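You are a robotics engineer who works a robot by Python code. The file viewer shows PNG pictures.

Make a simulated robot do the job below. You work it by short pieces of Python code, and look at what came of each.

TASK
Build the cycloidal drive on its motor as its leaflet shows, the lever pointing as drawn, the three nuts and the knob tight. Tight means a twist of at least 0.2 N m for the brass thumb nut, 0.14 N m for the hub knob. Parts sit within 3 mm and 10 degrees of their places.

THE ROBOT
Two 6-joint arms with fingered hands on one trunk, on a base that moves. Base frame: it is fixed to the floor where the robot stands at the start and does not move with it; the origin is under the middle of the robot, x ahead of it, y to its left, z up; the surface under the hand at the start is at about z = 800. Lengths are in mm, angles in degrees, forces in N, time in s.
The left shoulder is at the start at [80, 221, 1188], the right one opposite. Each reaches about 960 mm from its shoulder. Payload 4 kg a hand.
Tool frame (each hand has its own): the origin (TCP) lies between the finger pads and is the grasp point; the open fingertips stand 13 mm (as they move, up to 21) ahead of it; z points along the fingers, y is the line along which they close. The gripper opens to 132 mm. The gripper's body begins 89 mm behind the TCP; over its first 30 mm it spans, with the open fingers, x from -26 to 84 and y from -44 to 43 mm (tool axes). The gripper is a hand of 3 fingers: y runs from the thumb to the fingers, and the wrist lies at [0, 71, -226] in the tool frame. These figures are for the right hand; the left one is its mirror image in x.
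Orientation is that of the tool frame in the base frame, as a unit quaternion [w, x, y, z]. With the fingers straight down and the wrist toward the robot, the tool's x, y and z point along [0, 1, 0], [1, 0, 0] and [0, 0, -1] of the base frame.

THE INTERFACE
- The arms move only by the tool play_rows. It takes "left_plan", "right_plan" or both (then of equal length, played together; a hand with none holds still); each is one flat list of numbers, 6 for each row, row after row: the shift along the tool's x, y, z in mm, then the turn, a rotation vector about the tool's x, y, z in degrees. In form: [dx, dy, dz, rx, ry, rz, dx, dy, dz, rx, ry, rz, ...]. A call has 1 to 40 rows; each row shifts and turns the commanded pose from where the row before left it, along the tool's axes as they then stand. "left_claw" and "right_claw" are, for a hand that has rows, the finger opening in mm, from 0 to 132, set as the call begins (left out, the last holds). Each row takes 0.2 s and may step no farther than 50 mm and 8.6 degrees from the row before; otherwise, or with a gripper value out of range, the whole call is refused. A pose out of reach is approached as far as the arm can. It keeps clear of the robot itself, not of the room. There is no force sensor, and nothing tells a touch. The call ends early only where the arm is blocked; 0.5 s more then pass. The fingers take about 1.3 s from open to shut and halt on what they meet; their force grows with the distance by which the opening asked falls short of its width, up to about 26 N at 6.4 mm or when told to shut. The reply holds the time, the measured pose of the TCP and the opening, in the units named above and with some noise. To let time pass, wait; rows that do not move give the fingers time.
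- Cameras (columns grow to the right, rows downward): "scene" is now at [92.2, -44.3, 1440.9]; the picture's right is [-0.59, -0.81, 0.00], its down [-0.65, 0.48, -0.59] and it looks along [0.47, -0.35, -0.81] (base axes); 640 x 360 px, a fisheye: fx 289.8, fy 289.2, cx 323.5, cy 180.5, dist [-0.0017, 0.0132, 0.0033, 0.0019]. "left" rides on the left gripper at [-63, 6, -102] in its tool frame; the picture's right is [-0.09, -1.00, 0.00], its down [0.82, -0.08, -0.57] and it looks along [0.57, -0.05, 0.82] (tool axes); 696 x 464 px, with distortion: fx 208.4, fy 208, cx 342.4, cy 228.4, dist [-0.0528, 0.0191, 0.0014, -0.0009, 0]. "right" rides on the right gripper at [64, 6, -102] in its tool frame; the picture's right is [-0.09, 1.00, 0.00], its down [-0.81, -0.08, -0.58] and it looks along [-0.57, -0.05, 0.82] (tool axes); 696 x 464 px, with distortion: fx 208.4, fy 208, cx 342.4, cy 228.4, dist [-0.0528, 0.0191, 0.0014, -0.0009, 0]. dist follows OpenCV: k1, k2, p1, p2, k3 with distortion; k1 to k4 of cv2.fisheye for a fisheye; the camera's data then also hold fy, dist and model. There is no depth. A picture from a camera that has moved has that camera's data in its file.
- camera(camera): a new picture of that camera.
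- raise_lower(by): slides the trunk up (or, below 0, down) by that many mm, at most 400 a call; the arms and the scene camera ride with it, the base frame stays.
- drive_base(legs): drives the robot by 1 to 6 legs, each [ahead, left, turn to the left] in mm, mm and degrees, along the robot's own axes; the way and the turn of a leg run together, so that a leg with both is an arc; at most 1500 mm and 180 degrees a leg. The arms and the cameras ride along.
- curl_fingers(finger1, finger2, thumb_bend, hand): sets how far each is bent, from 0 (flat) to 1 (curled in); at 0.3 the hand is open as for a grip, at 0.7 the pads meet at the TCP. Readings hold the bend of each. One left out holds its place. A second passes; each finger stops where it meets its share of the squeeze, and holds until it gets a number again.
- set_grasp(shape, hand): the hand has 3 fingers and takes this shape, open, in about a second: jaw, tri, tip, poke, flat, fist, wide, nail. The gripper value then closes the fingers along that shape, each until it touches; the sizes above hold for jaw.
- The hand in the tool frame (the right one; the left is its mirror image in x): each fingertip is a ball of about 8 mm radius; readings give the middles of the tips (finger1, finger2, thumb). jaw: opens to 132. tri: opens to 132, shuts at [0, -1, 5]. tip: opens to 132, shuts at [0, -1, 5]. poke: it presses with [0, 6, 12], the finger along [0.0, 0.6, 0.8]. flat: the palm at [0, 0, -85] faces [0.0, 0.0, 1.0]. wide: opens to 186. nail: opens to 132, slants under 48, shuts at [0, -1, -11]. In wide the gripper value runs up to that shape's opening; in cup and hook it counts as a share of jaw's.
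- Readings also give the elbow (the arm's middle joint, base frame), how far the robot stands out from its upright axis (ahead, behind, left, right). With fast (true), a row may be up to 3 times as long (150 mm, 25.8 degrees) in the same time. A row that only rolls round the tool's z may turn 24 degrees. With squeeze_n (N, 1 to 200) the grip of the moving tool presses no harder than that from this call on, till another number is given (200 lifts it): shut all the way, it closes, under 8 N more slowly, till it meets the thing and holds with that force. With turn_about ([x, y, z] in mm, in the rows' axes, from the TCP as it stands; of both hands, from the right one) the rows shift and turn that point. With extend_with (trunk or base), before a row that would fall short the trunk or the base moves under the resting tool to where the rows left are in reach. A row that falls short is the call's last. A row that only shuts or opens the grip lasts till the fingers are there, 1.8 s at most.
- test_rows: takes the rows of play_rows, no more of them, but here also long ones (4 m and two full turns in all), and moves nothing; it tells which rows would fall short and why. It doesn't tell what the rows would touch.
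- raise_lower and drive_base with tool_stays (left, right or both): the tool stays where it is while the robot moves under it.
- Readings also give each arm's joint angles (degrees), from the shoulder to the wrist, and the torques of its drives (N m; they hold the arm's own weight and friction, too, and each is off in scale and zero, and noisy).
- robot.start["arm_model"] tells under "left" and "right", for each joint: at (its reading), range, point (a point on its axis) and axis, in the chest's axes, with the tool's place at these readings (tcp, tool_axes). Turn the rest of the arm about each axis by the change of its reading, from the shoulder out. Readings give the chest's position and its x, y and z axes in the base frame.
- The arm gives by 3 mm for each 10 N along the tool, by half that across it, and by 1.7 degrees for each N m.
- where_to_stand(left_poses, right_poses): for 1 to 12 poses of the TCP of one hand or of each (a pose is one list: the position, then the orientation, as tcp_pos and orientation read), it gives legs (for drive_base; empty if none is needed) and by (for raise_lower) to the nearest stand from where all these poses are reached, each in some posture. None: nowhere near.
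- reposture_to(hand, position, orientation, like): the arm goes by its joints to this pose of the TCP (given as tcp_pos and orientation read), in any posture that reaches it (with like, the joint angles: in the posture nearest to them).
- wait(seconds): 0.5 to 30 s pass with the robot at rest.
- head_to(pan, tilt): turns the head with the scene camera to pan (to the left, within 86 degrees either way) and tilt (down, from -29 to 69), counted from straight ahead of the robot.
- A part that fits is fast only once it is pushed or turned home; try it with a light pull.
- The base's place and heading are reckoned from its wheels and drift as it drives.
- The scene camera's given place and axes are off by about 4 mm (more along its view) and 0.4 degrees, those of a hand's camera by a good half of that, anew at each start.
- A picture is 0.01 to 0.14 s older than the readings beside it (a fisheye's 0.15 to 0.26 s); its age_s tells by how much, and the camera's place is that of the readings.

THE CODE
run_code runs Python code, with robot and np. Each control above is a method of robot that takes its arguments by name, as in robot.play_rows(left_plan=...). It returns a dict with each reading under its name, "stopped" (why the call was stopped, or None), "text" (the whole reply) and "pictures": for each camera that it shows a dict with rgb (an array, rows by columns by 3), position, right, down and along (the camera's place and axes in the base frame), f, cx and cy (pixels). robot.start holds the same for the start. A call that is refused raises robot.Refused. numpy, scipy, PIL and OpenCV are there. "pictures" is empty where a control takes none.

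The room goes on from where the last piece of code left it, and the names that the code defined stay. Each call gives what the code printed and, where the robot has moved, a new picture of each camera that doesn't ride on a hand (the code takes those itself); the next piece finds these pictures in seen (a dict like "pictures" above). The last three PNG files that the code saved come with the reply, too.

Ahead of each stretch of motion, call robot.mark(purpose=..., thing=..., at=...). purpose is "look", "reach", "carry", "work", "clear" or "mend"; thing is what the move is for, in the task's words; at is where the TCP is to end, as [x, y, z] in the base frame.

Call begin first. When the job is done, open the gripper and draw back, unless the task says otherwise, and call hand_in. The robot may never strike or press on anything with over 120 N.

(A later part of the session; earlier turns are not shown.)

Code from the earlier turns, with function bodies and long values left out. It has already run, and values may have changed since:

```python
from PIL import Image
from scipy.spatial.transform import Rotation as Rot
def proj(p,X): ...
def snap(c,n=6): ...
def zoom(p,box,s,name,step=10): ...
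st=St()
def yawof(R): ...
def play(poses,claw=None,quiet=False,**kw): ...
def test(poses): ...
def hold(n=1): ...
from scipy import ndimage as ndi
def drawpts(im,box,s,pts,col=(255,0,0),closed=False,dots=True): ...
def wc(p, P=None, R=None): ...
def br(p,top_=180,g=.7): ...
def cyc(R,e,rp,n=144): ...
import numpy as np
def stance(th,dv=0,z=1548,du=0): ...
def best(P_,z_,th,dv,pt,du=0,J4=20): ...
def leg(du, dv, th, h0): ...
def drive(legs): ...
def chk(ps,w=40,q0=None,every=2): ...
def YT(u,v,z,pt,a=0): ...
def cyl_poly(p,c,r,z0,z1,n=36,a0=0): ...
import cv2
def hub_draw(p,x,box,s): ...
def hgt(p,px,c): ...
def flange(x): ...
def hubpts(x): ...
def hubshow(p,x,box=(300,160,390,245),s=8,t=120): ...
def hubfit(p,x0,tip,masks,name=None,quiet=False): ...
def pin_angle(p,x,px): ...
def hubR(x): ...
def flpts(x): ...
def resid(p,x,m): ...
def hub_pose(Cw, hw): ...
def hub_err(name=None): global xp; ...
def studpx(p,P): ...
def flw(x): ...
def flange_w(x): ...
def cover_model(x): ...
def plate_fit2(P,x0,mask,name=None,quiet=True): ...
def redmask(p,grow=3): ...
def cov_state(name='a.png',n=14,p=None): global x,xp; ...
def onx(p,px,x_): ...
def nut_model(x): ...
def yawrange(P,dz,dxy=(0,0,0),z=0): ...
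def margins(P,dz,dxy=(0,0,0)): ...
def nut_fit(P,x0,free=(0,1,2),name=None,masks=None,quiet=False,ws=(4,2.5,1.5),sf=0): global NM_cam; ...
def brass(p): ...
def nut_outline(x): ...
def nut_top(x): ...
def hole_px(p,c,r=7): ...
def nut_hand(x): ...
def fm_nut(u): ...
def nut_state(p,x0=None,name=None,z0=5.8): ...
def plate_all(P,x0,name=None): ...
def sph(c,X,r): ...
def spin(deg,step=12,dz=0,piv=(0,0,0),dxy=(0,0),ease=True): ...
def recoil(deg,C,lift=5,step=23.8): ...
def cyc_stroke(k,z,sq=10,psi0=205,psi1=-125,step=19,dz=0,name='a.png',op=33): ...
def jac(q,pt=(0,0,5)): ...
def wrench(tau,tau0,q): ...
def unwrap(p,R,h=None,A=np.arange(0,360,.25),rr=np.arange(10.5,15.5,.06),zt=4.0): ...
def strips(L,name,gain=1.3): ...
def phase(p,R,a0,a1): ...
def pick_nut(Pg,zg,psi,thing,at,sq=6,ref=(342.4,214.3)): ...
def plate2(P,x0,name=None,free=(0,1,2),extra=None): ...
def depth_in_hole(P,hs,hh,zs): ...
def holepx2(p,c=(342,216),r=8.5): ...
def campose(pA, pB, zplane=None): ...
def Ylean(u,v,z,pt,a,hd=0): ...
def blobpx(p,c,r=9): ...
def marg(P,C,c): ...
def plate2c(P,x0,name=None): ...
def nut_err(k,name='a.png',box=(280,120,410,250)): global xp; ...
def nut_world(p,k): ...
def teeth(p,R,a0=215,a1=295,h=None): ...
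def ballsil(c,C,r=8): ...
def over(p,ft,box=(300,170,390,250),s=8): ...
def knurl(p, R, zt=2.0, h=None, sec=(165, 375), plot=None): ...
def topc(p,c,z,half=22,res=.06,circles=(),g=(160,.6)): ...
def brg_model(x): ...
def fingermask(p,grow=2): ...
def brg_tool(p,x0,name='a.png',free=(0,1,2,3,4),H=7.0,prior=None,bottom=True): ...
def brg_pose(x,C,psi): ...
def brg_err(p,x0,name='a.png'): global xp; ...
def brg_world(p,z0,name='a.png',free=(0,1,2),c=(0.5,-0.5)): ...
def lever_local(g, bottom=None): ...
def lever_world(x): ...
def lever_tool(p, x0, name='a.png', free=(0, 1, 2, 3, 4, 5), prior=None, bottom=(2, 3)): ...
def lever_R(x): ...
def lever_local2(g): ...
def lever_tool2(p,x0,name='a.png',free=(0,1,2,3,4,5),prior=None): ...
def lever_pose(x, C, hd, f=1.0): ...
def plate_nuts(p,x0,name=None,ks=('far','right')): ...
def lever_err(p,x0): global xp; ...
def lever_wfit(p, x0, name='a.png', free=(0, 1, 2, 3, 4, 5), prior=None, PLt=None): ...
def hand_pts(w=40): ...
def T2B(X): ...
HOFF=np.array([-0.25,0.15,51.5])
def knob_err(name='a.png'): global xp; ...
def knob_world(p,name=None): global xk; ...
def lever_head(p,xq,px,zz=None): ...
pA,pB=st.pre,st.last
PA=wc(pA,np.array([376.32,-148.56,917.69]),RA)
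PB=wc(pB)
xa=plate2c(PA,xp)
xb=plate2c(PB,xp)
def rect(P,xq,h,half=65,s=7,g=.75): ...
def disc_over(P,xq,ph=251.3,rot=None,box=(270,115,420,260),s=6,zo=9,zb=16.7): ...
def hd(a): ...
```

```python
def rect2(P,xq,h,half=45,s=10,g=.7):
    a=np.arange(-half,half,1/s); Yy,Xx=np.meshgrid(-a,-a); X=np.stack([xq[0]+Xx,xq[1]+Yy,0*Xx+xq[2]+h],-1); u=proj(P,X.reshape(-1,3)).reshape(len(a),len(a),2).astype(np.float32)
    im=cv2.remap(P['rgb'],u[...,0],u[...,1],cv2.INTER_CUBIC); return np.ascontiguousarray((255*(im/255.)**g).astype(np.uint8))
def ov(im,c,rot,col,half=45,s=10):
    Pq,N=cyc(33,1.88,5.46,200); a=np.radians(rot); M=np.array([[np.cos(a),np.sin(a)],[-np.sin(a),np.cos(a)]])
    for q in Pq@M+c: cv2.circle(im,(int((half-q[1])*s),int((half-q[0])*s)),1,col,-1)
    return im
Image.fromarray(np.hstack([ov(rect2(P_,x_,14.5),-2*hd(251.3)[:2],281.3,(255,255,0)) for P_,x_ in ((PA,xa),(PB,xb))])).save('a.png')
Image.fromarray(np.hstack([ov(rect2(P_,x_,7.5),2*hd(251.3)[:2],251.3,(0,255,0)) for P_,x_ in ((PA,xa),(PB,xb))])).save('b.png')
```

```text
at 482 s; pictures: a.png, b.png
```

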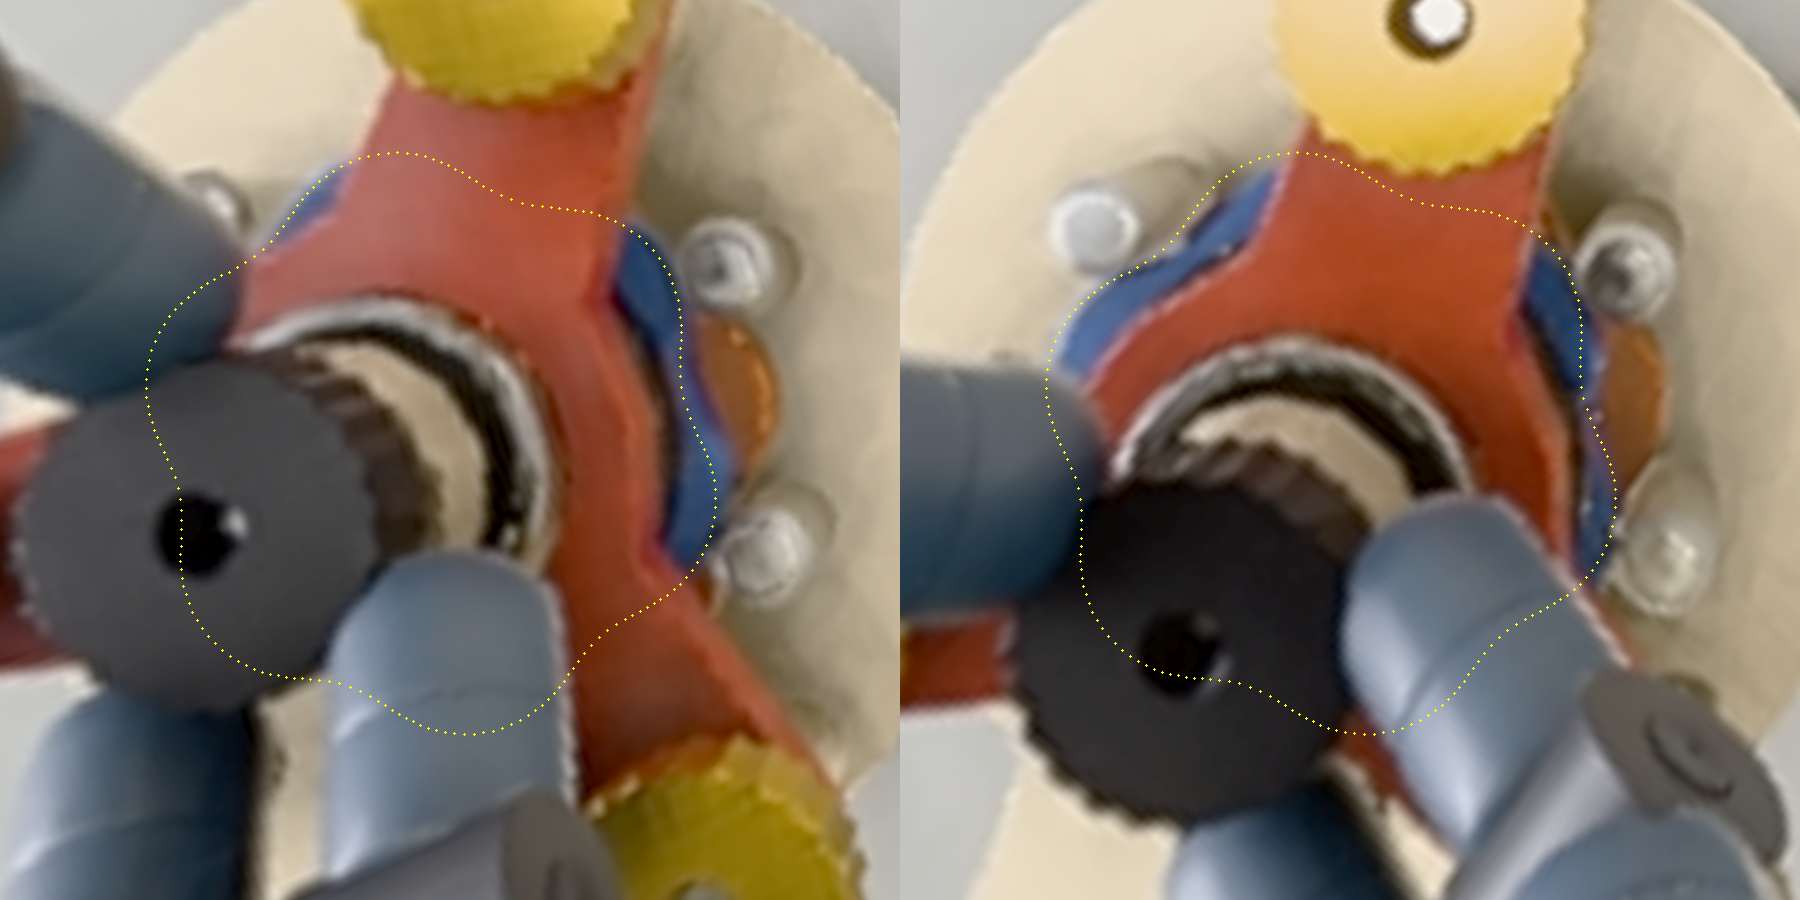

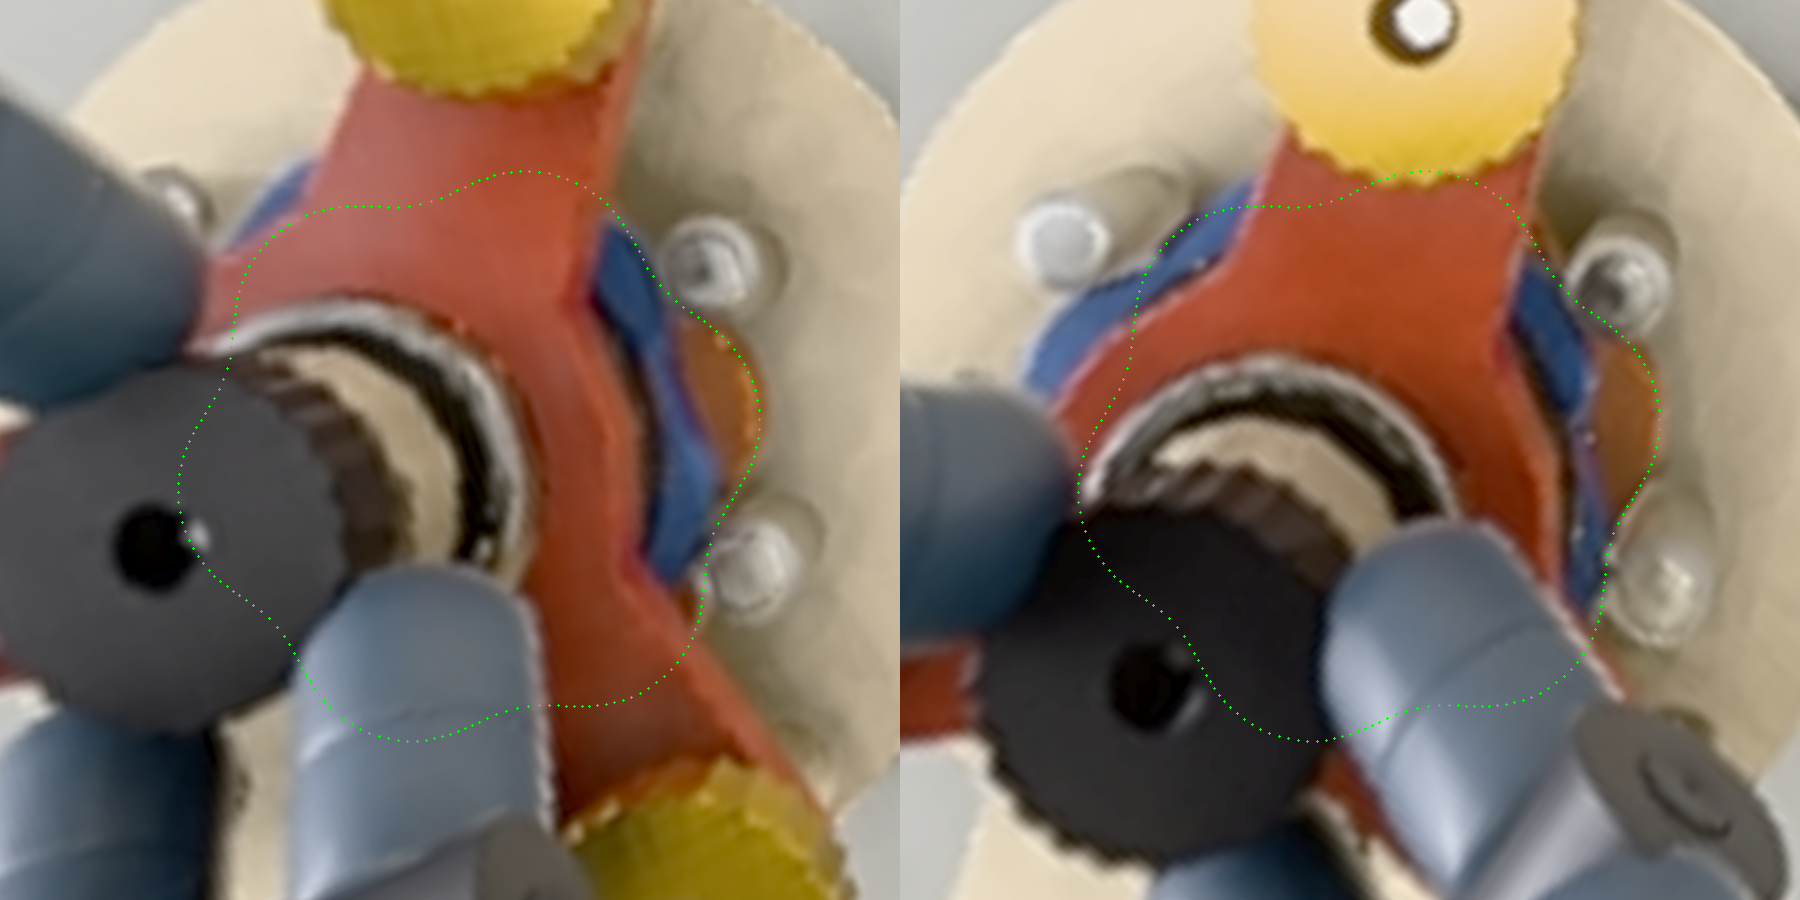

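```python
def lever_holes(p,xq,h0=153,z0=(38.4,36.6),name=None):
    P=wc(p); g=ndi.gaussian_filter(p['rgb'].astype(float).mean(-1),.7); best=None
    for h in np.arange(h0-25,h0+25,.5):
        for pit in np.arange(0,11,1.):
            X=np.array([xq[:3]+HOFF*[1,1,0]+r*hd(h)+[0,0,41.8+.3*pit-r*np.sin(np.radians(pit))] for r in (41.9,54,36,48,58)]); u=proj(P,X); v=ndi.map_coordinates(g,[u[:,1],u[:,0]],order=1); sc=v[2:].mean()-v[:2].mean()
            if best is None or sc>best[0]: best=(sc,u)
    px=[]
    for u in best[1][:2]:
        c=u.copy()
        for it in range(4):
            yy,xx=np.mgrid[int(c[1])-5:int(c[1])+7,int(c[0])-5:int(c[0])+7]; d=np.hypot(xx-c[0],yy-c[1]); G=g[yy,xx]; w=np.clip(np.median(G[(d>3.3)&(d<4.8)])-G-8,0,None)*(d<3.8); c=np.array([(w*xx).sum(),(w*yy).sum()])/w.sum()
        px.append(c)
    print('score',round(best[0]),np.round(px,1).tolist()); lever_head(p,xq,px); return px
lever_holes(st.last,xb)
def knob_stroke(z,sq=10,psi0=205,psi1=-125,step=19,dz=-.6,op=33,lift=4,h0=153):
    C=np.r_[st.axis[:2],z]; cur=(yawof(st.R)-psi1+40)%360+psi1-40
    ps=recoil(psi0-cur,C,lift); t=test(ps)
    if 'every row' not in t: print(t[:300]); return
    play(ps,claw=op,quiet=True)
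    p=snap('right',10); xq=knob_world(p); st.pre=p
    ps=hold(1)+spin(psi1-psi0,step,dz=dz); t=test(ps)
    if 'every row' not in t: print(t[:300]); return
    play(ps,claw=0,squeeze_n=sq); print(st.r['right_fingertips'])
    p=snap('right',10); xq=knob_world(p); st.last=p; st.xq=xq; lever_holes(p,xq,h0)
    Image.fromarray(np.hstack([zoom(br(q,170,.75),(295,135,405,270),7,None,step=10) for q in (st.pre,st.last)])).save('a.png')
st.axis=np.array([375.4,-148.6,0]); print(st.p)
robot.mark(purpose='work',thing='hub knob',at=[375.4,-148.6,916.0])
knob_stroke(916.6)
```

```text
score 131 [[355.2, 246.9], [358.0, 256.4]]
hole r 41.9 z 38.6 heading 153.0
hole r 54.0 z 36.8 heading 153.0
[ 376.22 -148.43  916.09]
plate [ 375.52 -149.8   854.61] hole [343.05 213.57] top height 57.89 lat -0.3 stud in tool [ 0.9   0.56 10.49]
t 491.9 stop None tcp [ 374.7 -153.9  915.3] d [-0.7 -5.3 -0.7] drot [ 0.04 -0.25 -0.28] yaw 234.7 w 18.6 q [-48.4, 6.8, 0.0, 80.2, 19.6, -51.0, 148.5] tau [1.23, 11.21, 0.38, 6.85, 0.22, 0.29, -0.04] chest [-37.6, -193.3, 1566.4]
[[11.5, 15.8, 5.0], [-13.1, 15.1, 4.8], [0.7, -17.2, 3.3]]
plate [ 376.06 -148.74  854.71] hole [343.09 214.2 ] top height 56.79 lat -1.1 stud in tool [ 0.33 -0.24  9.79]
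score 136 [[354.8, 246.7], [357.5, 256.5]]
hole r 41.9 z 38.9 heading 153.9
hole r 54.0 z 37.4 heading 153.7
at 492 s; pictures: scene, a.png
```

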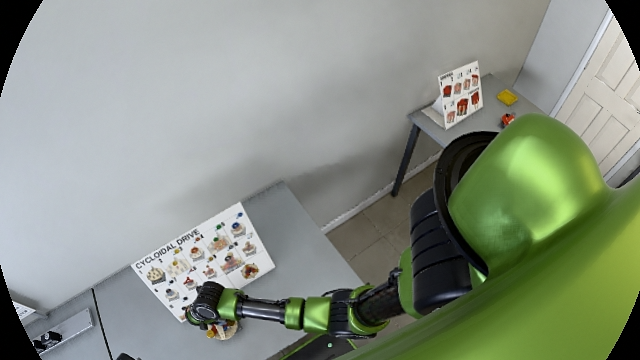

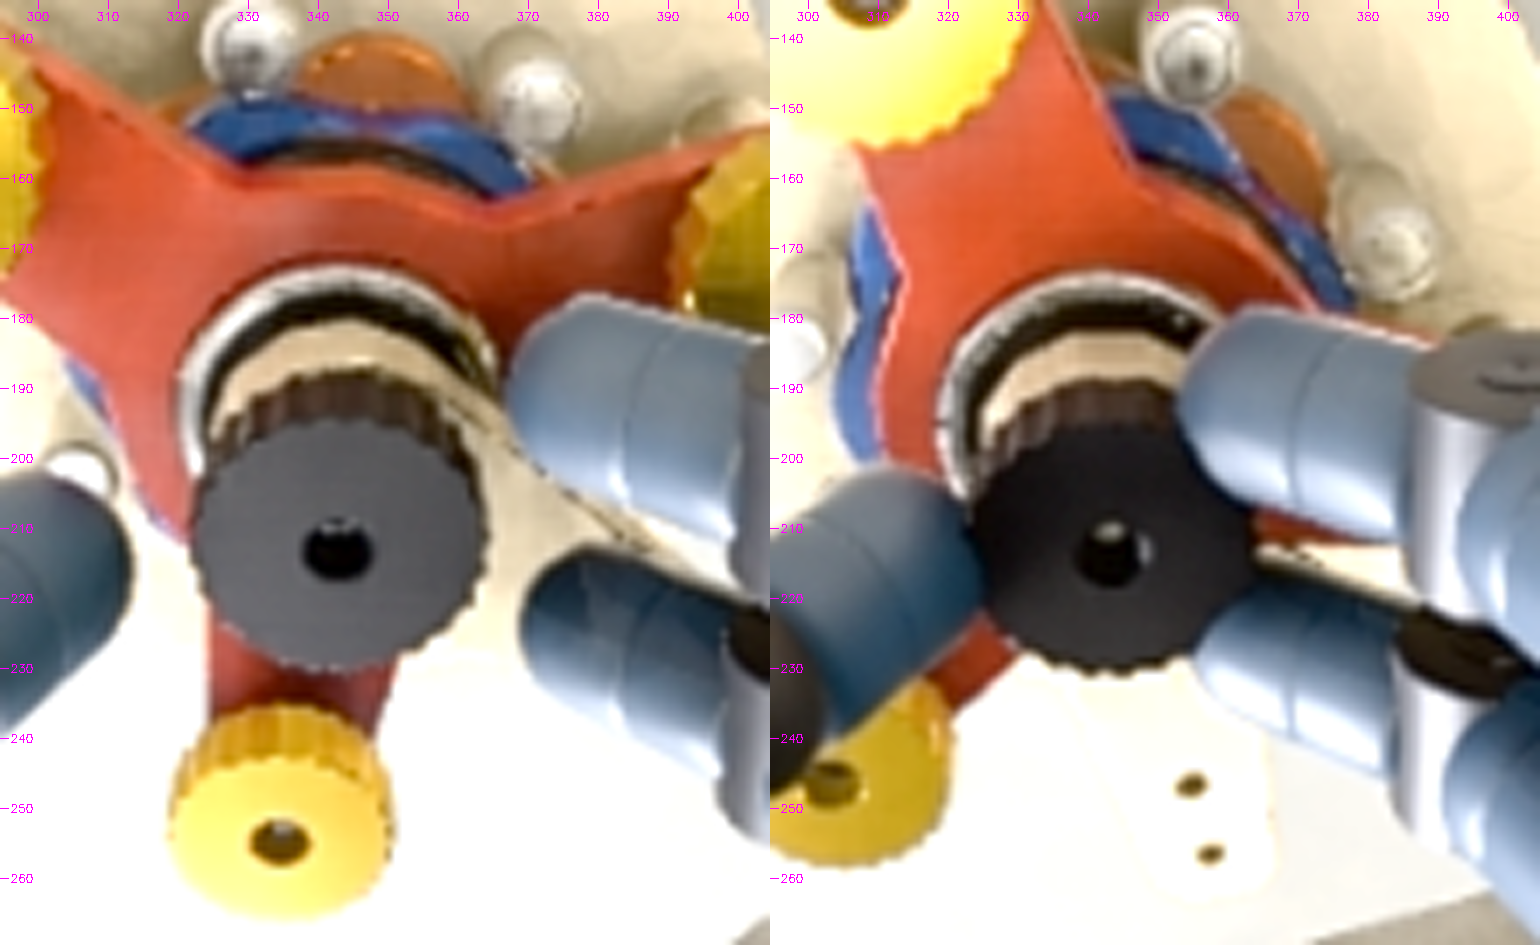

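```python
st.axis=np.array([375.6,-148.8,0])
robot.mark(purpose='work',thing='hub knob',at=[375.6,-148.8,915.2])
knob_stroke(915.8)
```

```text
plate [ 376.05 -148.82  855.33] hole [342.35 214.86] top height 56.17 lat -0.6 stud in tool [-0.03 -0.23  8.97]
t 500.9 stop None tcp [ 374.6 -153.   915.6] d [-1.  -4.2  0.4] drot [ 0.18  0.18 -0.17] yaw 234.8 w 18.3 q [-48.3, 6.9, 0.0, 79.9, 19.8, -51.1, 148.4] tau [0.82, 11.82, 0.59, 7.44, -0.02, 0.58, -0.06] chest [-37.7, -193.2, 1566.4]
[[12.7, 15.9, 5.2], [-11.9, 15.4, 4.3], [-0.4, -17.1, 3.6]]
plate [ 375.97 -148.82  854.3 ] hole [343.61 214.67] top height 56.5 lat -1.3 stud in tool [ 0.02 -0.18  9.4 ]
score 137 [[354.8, 248.4], [357.5, 258.4]]
hole r 41.9 z 40.1 heading 153.8
hole r 54.0 z 38.9 heading 153.5
at 501 s; pictures: scene, a.png
```

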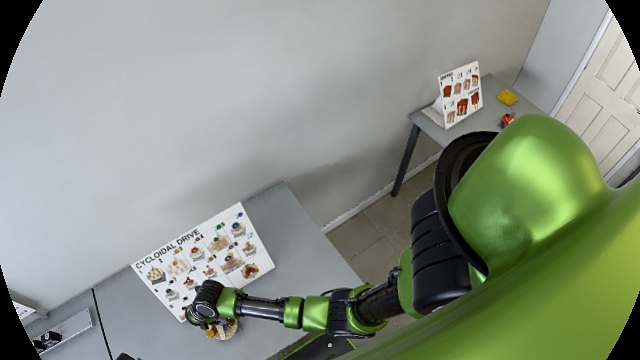

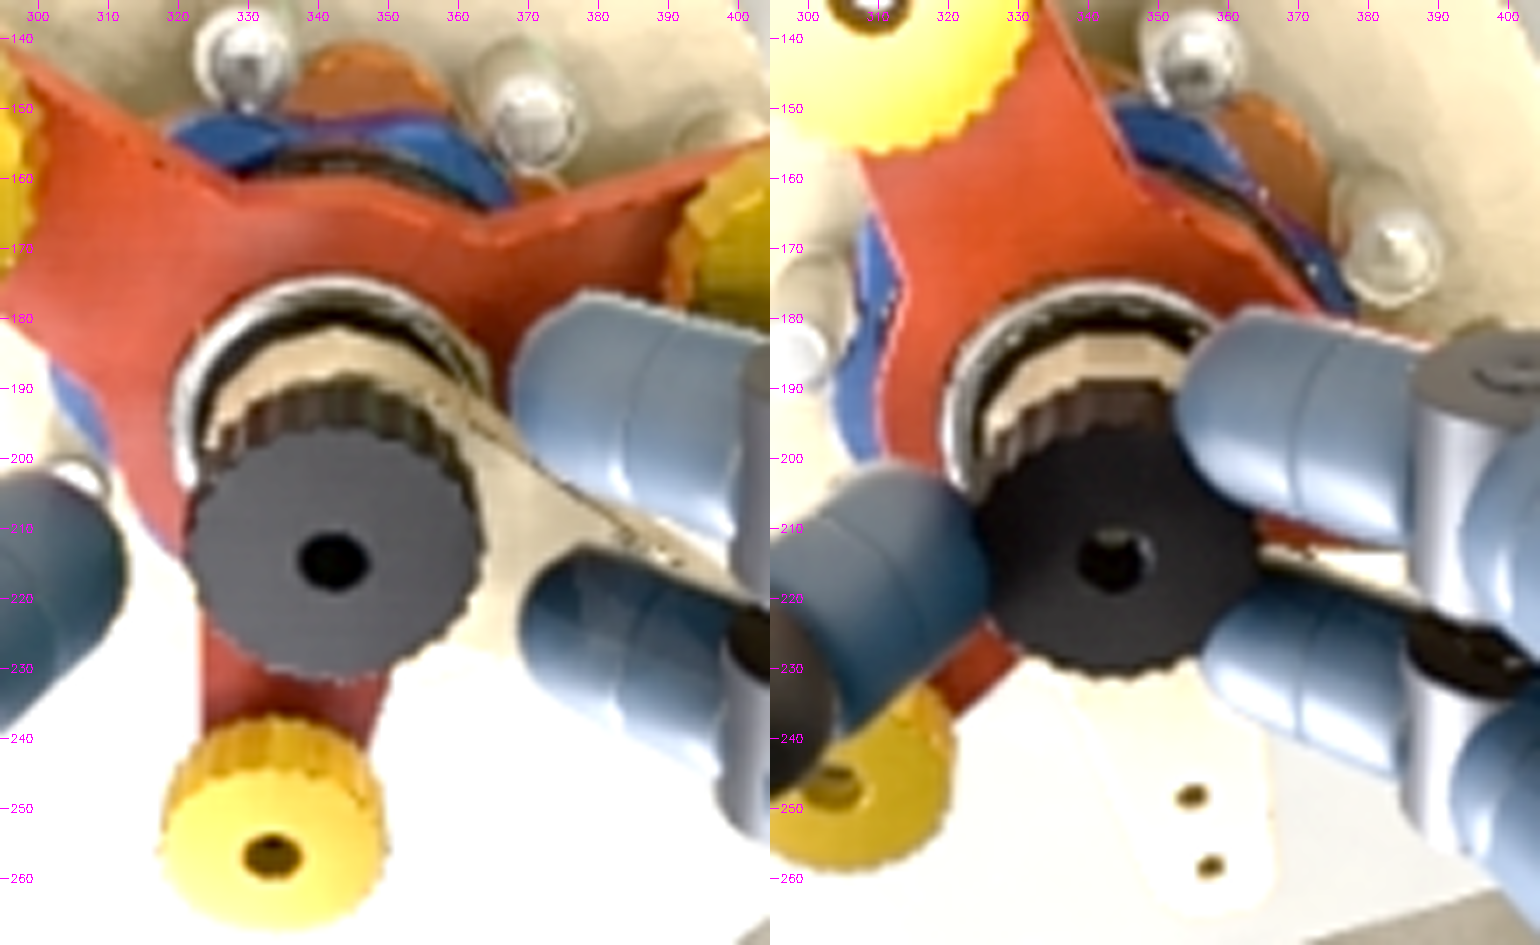

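```python
p=snap('right',24)
def gz(q,box=(328,200,358,230),s=20,top=90,g=.6):
    r=dict(q); r['rgb']=(255*np.clip(q['rgb']/top,0,1)**g).astype(np.uint8); return zoom(r,box,s,None,step=5)
Image.fromarray(np.vstack([np.hstack([gz(pA),gz(pB)]),np.hstack([gz(st.pre),gz(p)])])).save('a.png')
knob_world(p,'b.png')
```

```text
plate [ 375.97 -148.82  854.28] hole [343.62 214.67] top height 56.52 lat -1.3 stud in tool [ 0.02 -0.18  9.42]
at 501 s; pictures: a.png, b.png
```

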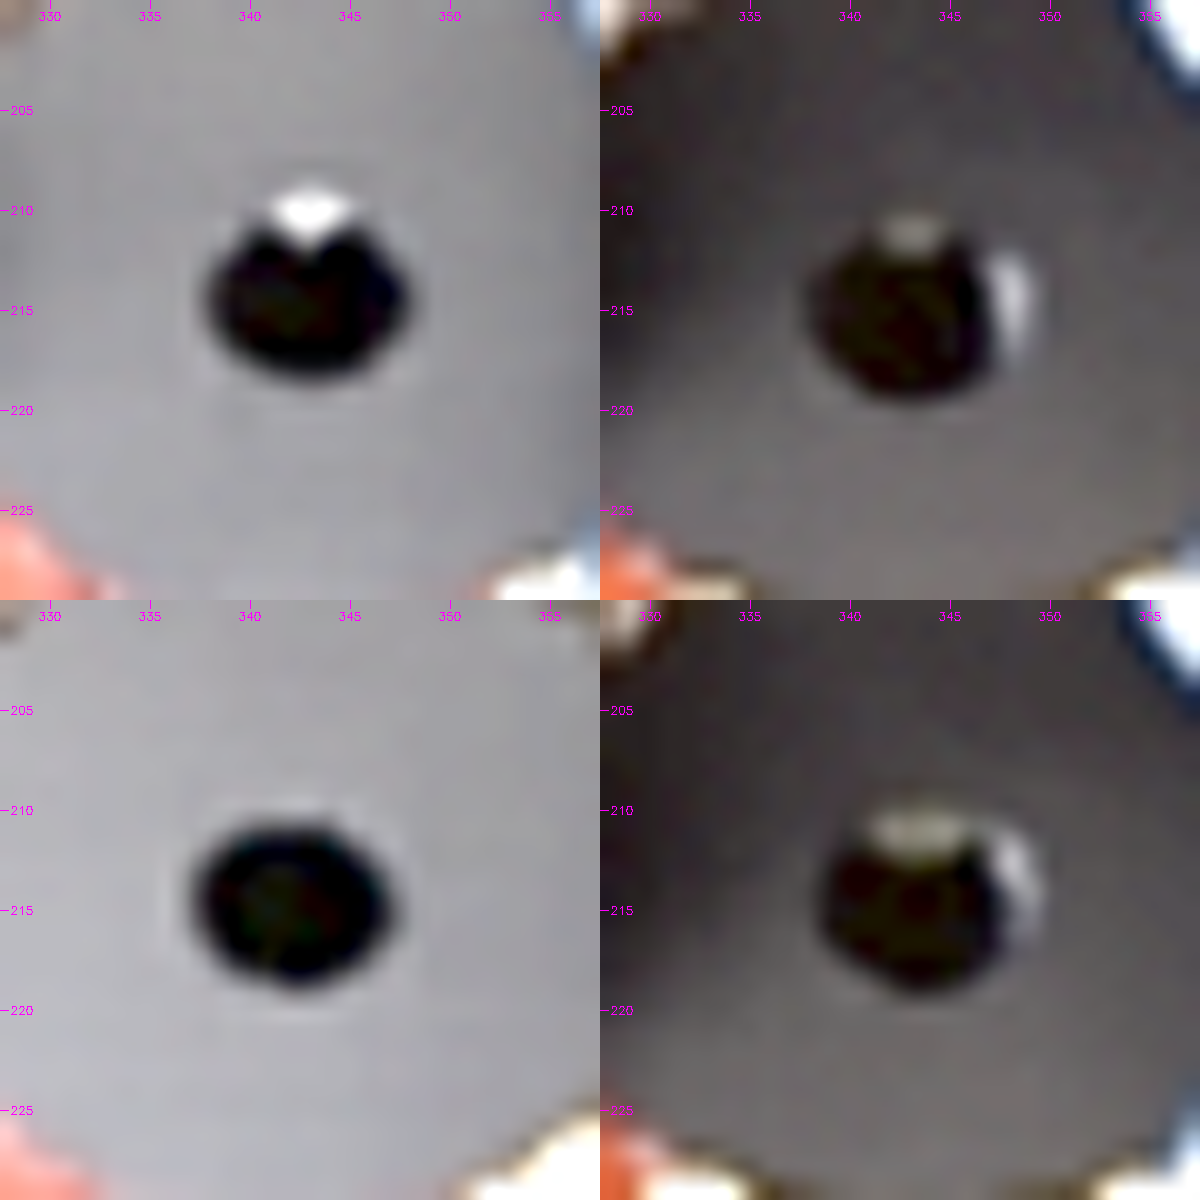

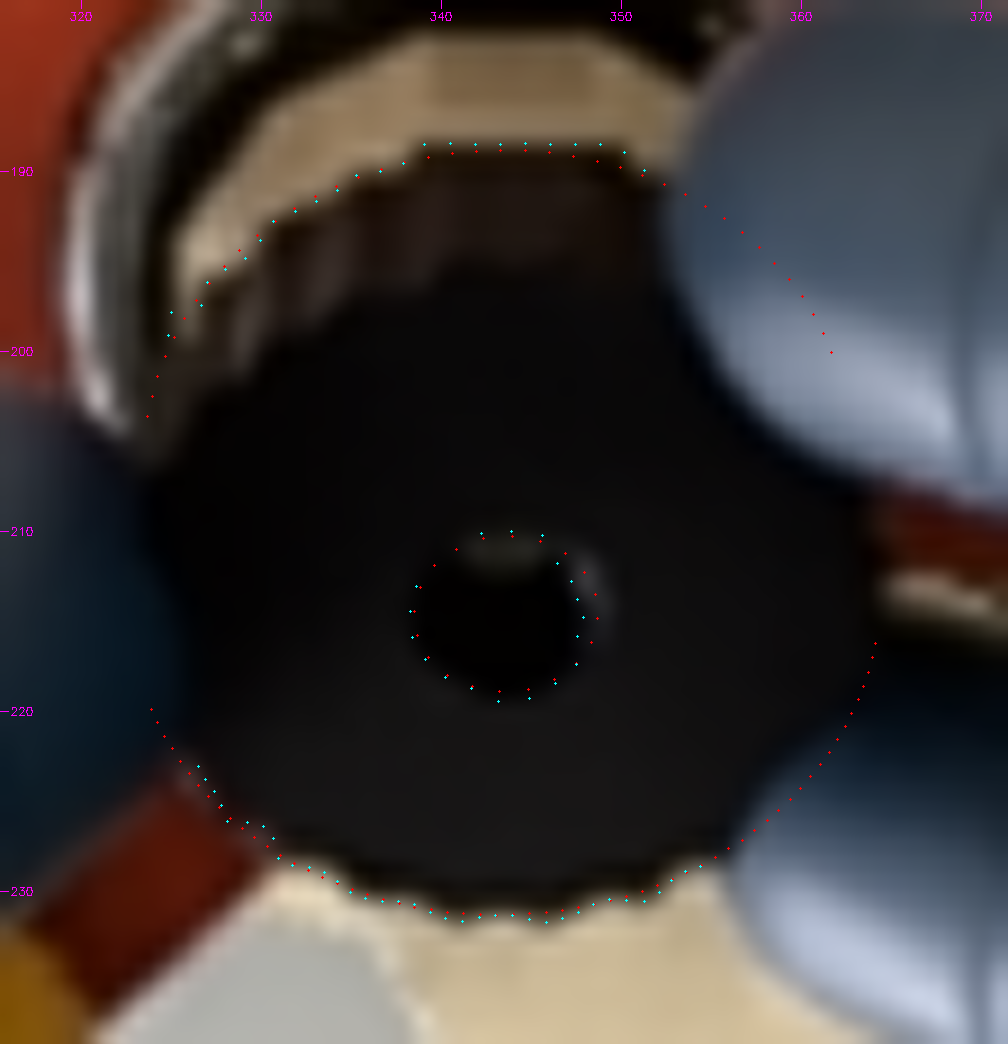

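```python
robot.mark(purpose='work',thing='hub knob',at=[375.6,-148.8,914.4])
knob_stroke(915.1,dz=-.7)
Image.fromarray(np.hstack([gz(st.pre),gz(st.last)])).save('b.png')
```

```text
plate [ 376.19 -149.36  853.84] hole [342.28 213.15] top height 55.86 lat -0.5 stud in tool [ 0.52 -0.13  9.76]
t 509.8 stop None tcp [ 374.3 -153.4  915.3] d [-1.3 -4.6  0.9] drot [ 0.18  0.18 -0.28] yaw 234.7 w 18.1 q [-48.3, 6.9, 0.0, 79.9, 19.8, -51.1, 148.4] tau [0.84, 10.78, 0.27, 6.54, -0.11, 0.32, -0.01] chest [-37.7, -193.2, 1566.4]
[[11.9, 16.2, 5.0], [-11.7, 16.1, 5.2], [0.0, -16.7, 3.8]]
plate [ 376.39 -148.49  853.74] hole [343.89 214.48] top height 56.26 lat -2.0 stud in tool [ 0.18 -0.69  9.16]
score 138 [[354.0, 249.7], [356.4, 260.2]]
hole r 41.9 z 41.5 heading 153.5
hole r 54.0 z 40.7 heading 153.0
at 510 s; pictures: scene, a.png, b.png
```

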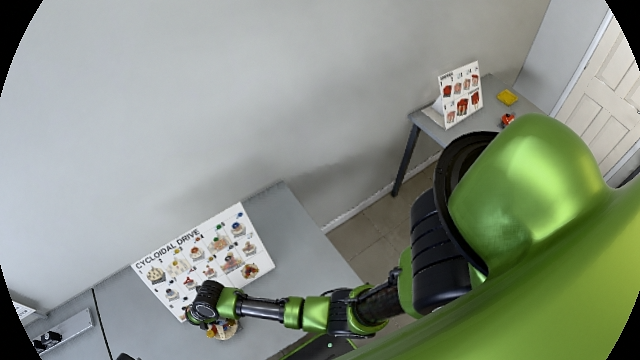

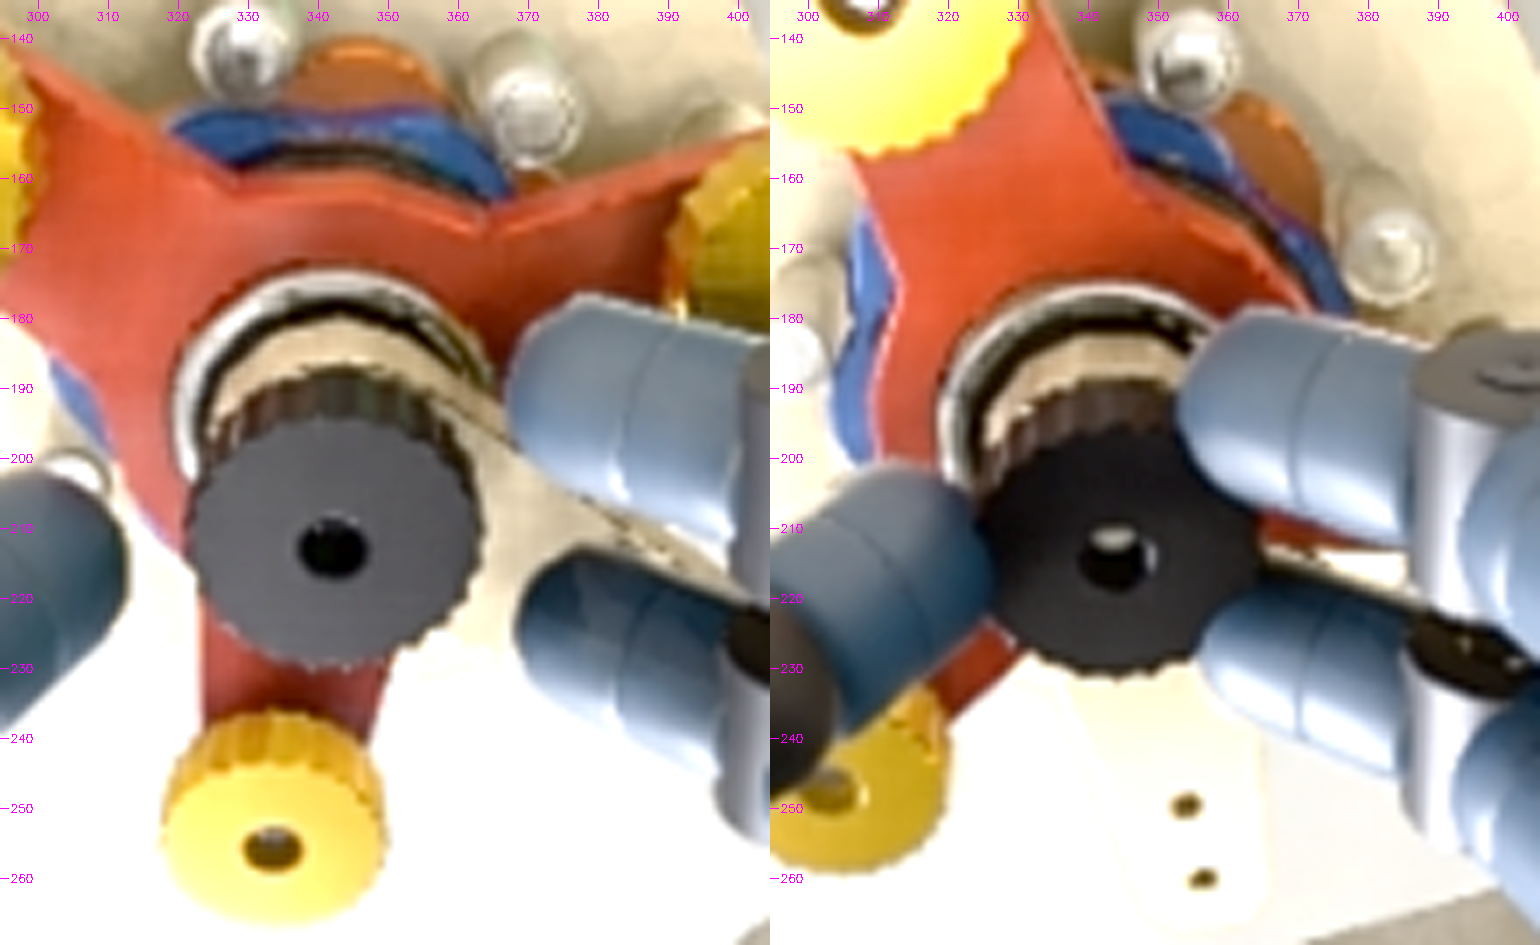

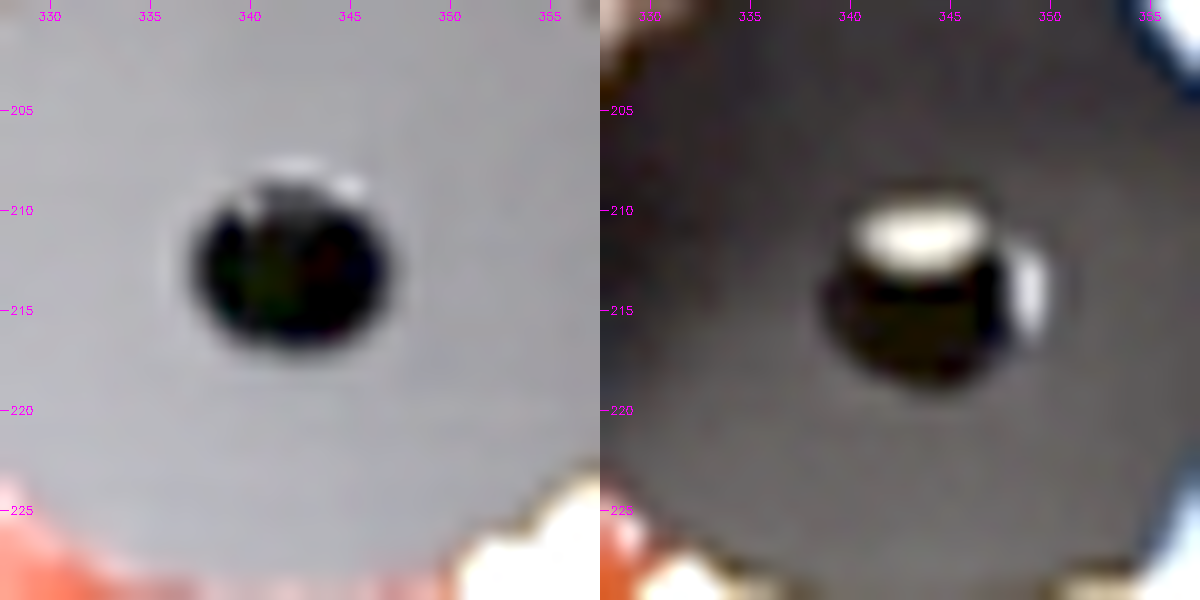

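```python
PIV=np.array([-.1,.8,0])
def knob_stroke(z,sq=10,psi0=205,psi1=-125,step=19,dz=-.7,op=33,lift=4,h0=153):
    C=np.r_[st.axis[:2],z]; cur=(yawof(st.R)-psi1+40)%360+psi1-40
    R1=Rot.from_rotvec([0,0,np.radians(psi0-cur)]).as_matrix()@st.R
    ps=recoil(psi0-cur,C-R1@PIV,lift); t=test(ps)
    if 'every row' not in t: print(t[:300]); return
    play(ps,claw=op,quiet=True)
    p=snap('right',12); xq=knob_world(p); st.pre=p; st.Ppre=wc(p); st.xpre=xq
    ps=hold(1)+spin(psi1-psi0,step,dz=dz,piv=PIV); t=test(ps)
    if 'every row' not in t: print(t[:300]); return
    play(ps,claw=0,squeeze_n=sq); print(st.r['right_fingertips'])
    p=snap('right',12); xq=knob_world(p); st.last=p; st.xq=xq; lever_holes(p,xq,h0)
    Image.fromarray(np.hstack([zoom(br(q,170,.75),(295,135,405,270),7,None,step=10) for q in (st.pre,st.last)])).save('a.png')
    Image.fromarray(np.hstack([gz(st.pre),gz(st.last)])).save('b.png')
st.axis=np.array([375.6,-148.7,0])
robot.mark(purpose='work',thing='hub knob',at=[375.6,-148.7,913.6])
knob_stroke(914.3)
```

```text
plate [ 376.27 -149.39  853.45] hole [343.56 213.  ] top height 55.55 lat -0.5 stud in tool [0.57 0.65 9.35]
t 518.9 stop None tcp [ 378.3 -154.7  916.6] d [ 2.2 -6.6  3. ] drot [ 0.51  0.08 -0.17] yaw 234.8 w 16.5 q [-48.0, 7.2, 0.0, 79.8, 20.3, -51.1, 147.9] tau [-3.74, 9.61, 0.39, 5.32, 2.34, -0.75, 1.12] chest [-35.9, -193.5, 1564.7]
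[[11.0, 7.5, 2.4], [-12.3, 20.5, 5.7], [0.5, -16.1, 3.0]]
plate [ 372.28 -147.72  851.55] hole [342.36 218.61] top height 56.55 lat 1.9 stud in tool [-3.67  1.92 10.55]
score 136 [[352.5, 253.5], [353.8, 263.5]]
hole r 41.9 z 42.4 heading 148.0
hole r 54.0 z 41.4 heading 147.7
at 519 s; pictures: scene, a.png, b.png
```

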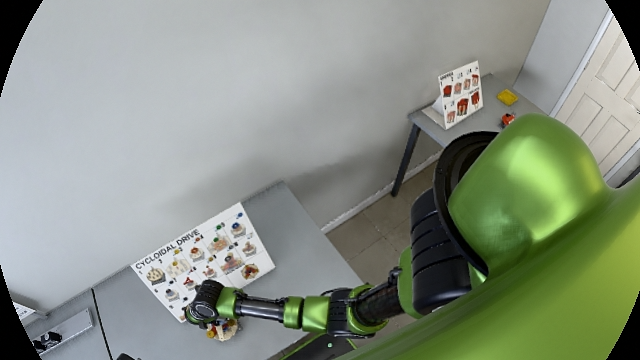

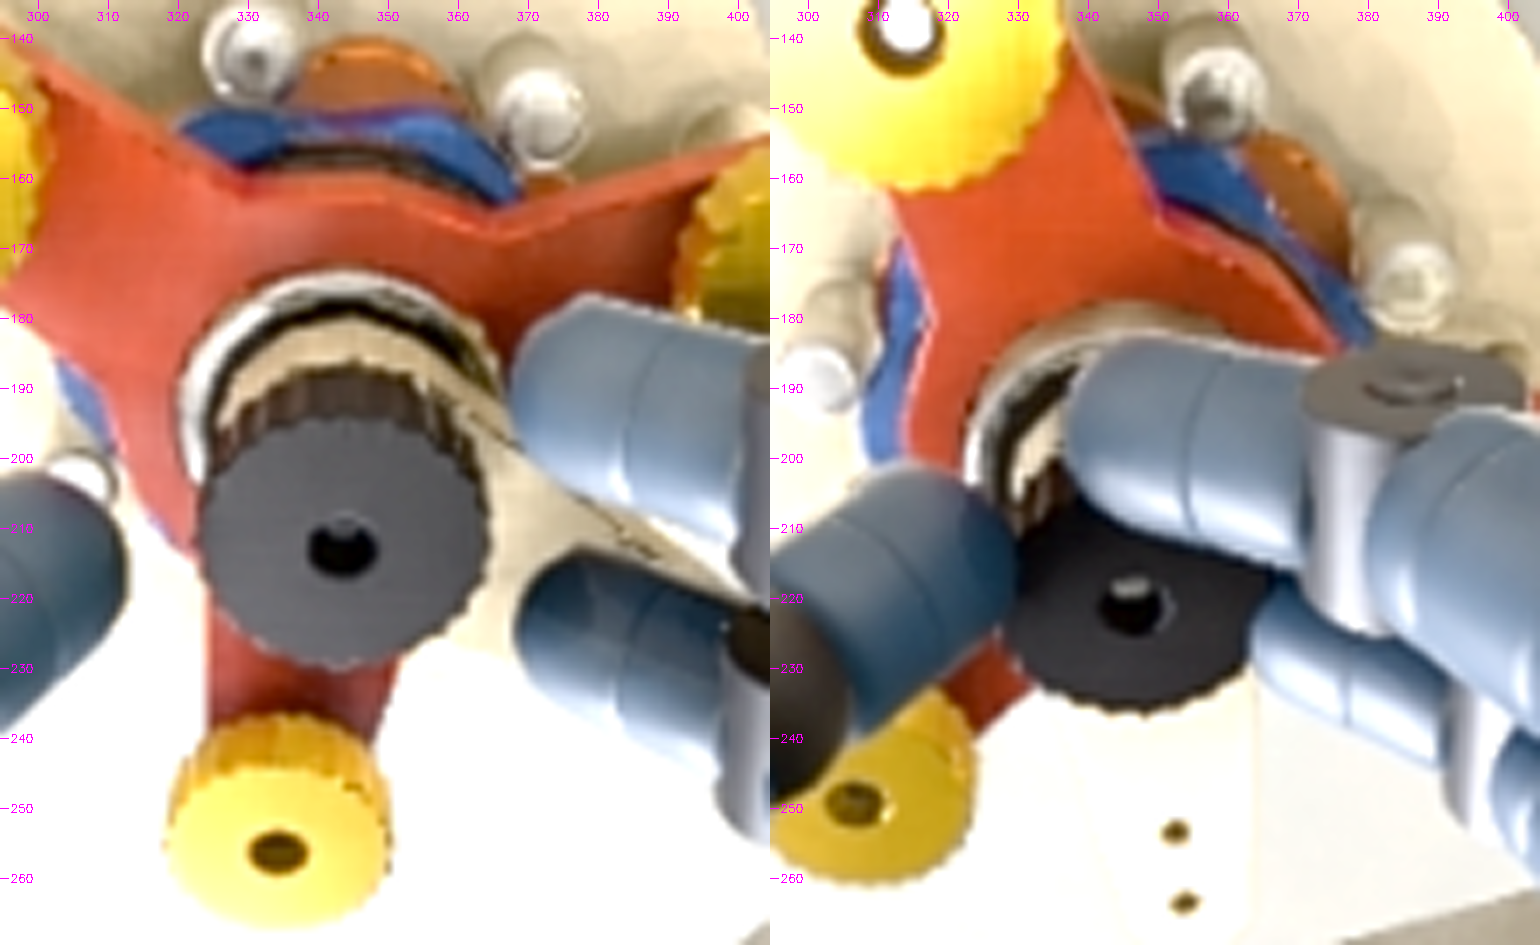

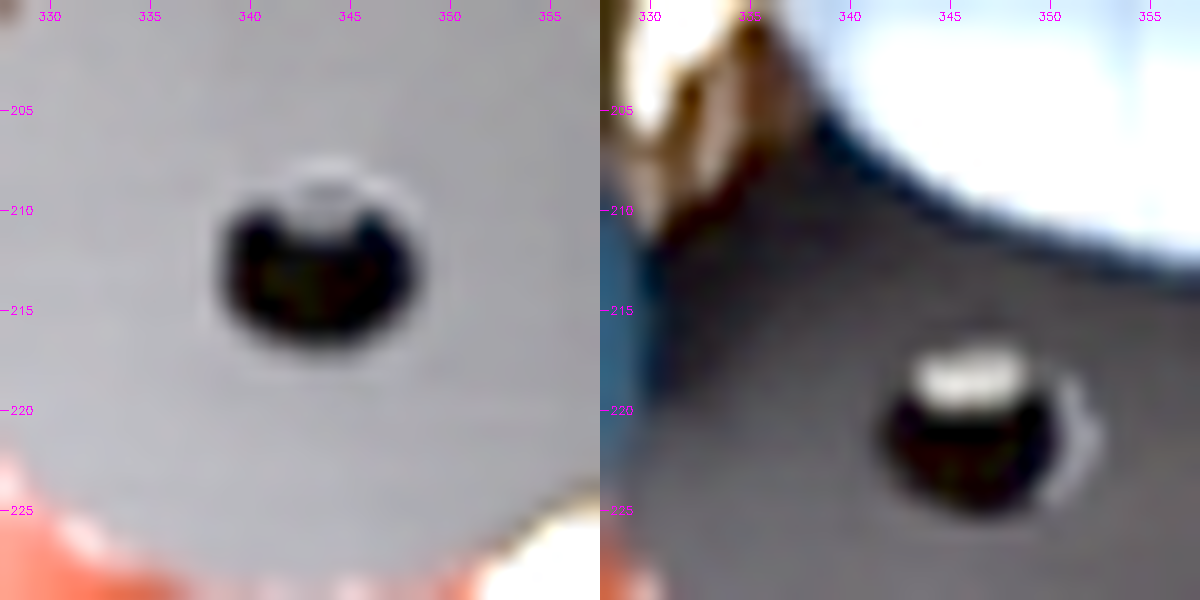

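```python
pL=snap('right',12); tauL=np.mean([robot.camera(camera='right')['right_joint torques'] for i in range(8)],0) if 'right_joint torques' in robot.camera(camera='right') else st.r['right_joint torques']
play(hold(1),claw=36)
p=snap('right',20); st.last=p; campose(pL,p); xq=knob_world(p,'c.png'); px=lever_holes(p,xq,150)
V1=(wc(p),xq.copy(),px,st.h.copy())
zoom(br(p,170,.75),(295,145,395,275),9,'a.png'); Image.fromarray(gz(p)).save('b.png')
```

```text
t 520.5 stop None tcp [ 375.7 -152.8  915.7] d [-0.4 -4.7  2.1] drot [ 0.07  0.22 -0.02] yaw 235.0 w 35.1 q [-48.3, 7.0, 0.0, 79.9, 19.9, -51.1, 148.4] tau [0.45, 11.25, 0.58, 6.58, 0.11, 0.32, -0.05] chest [-38.3, -191.7, 1566.6]
203 feat; shift [-3.91  1.07 -1.15] turn [-0.19  0.16 -0.03] rms 0.45
plate [ 376.5  -148.66  852.42] hole [342.92 213.82] top height 56.38 lat -0.5 stud in tool [0.32 0.27 9.68]
score 145 [[353.0, 249.9], [355.4, 260.7]]
hole r 41.9 z 42.1 heading 151.1
hole r 54.0 z 41.7 heading 151.0
at 521 s; pictures: scene, c.png, a.png, b.png
```

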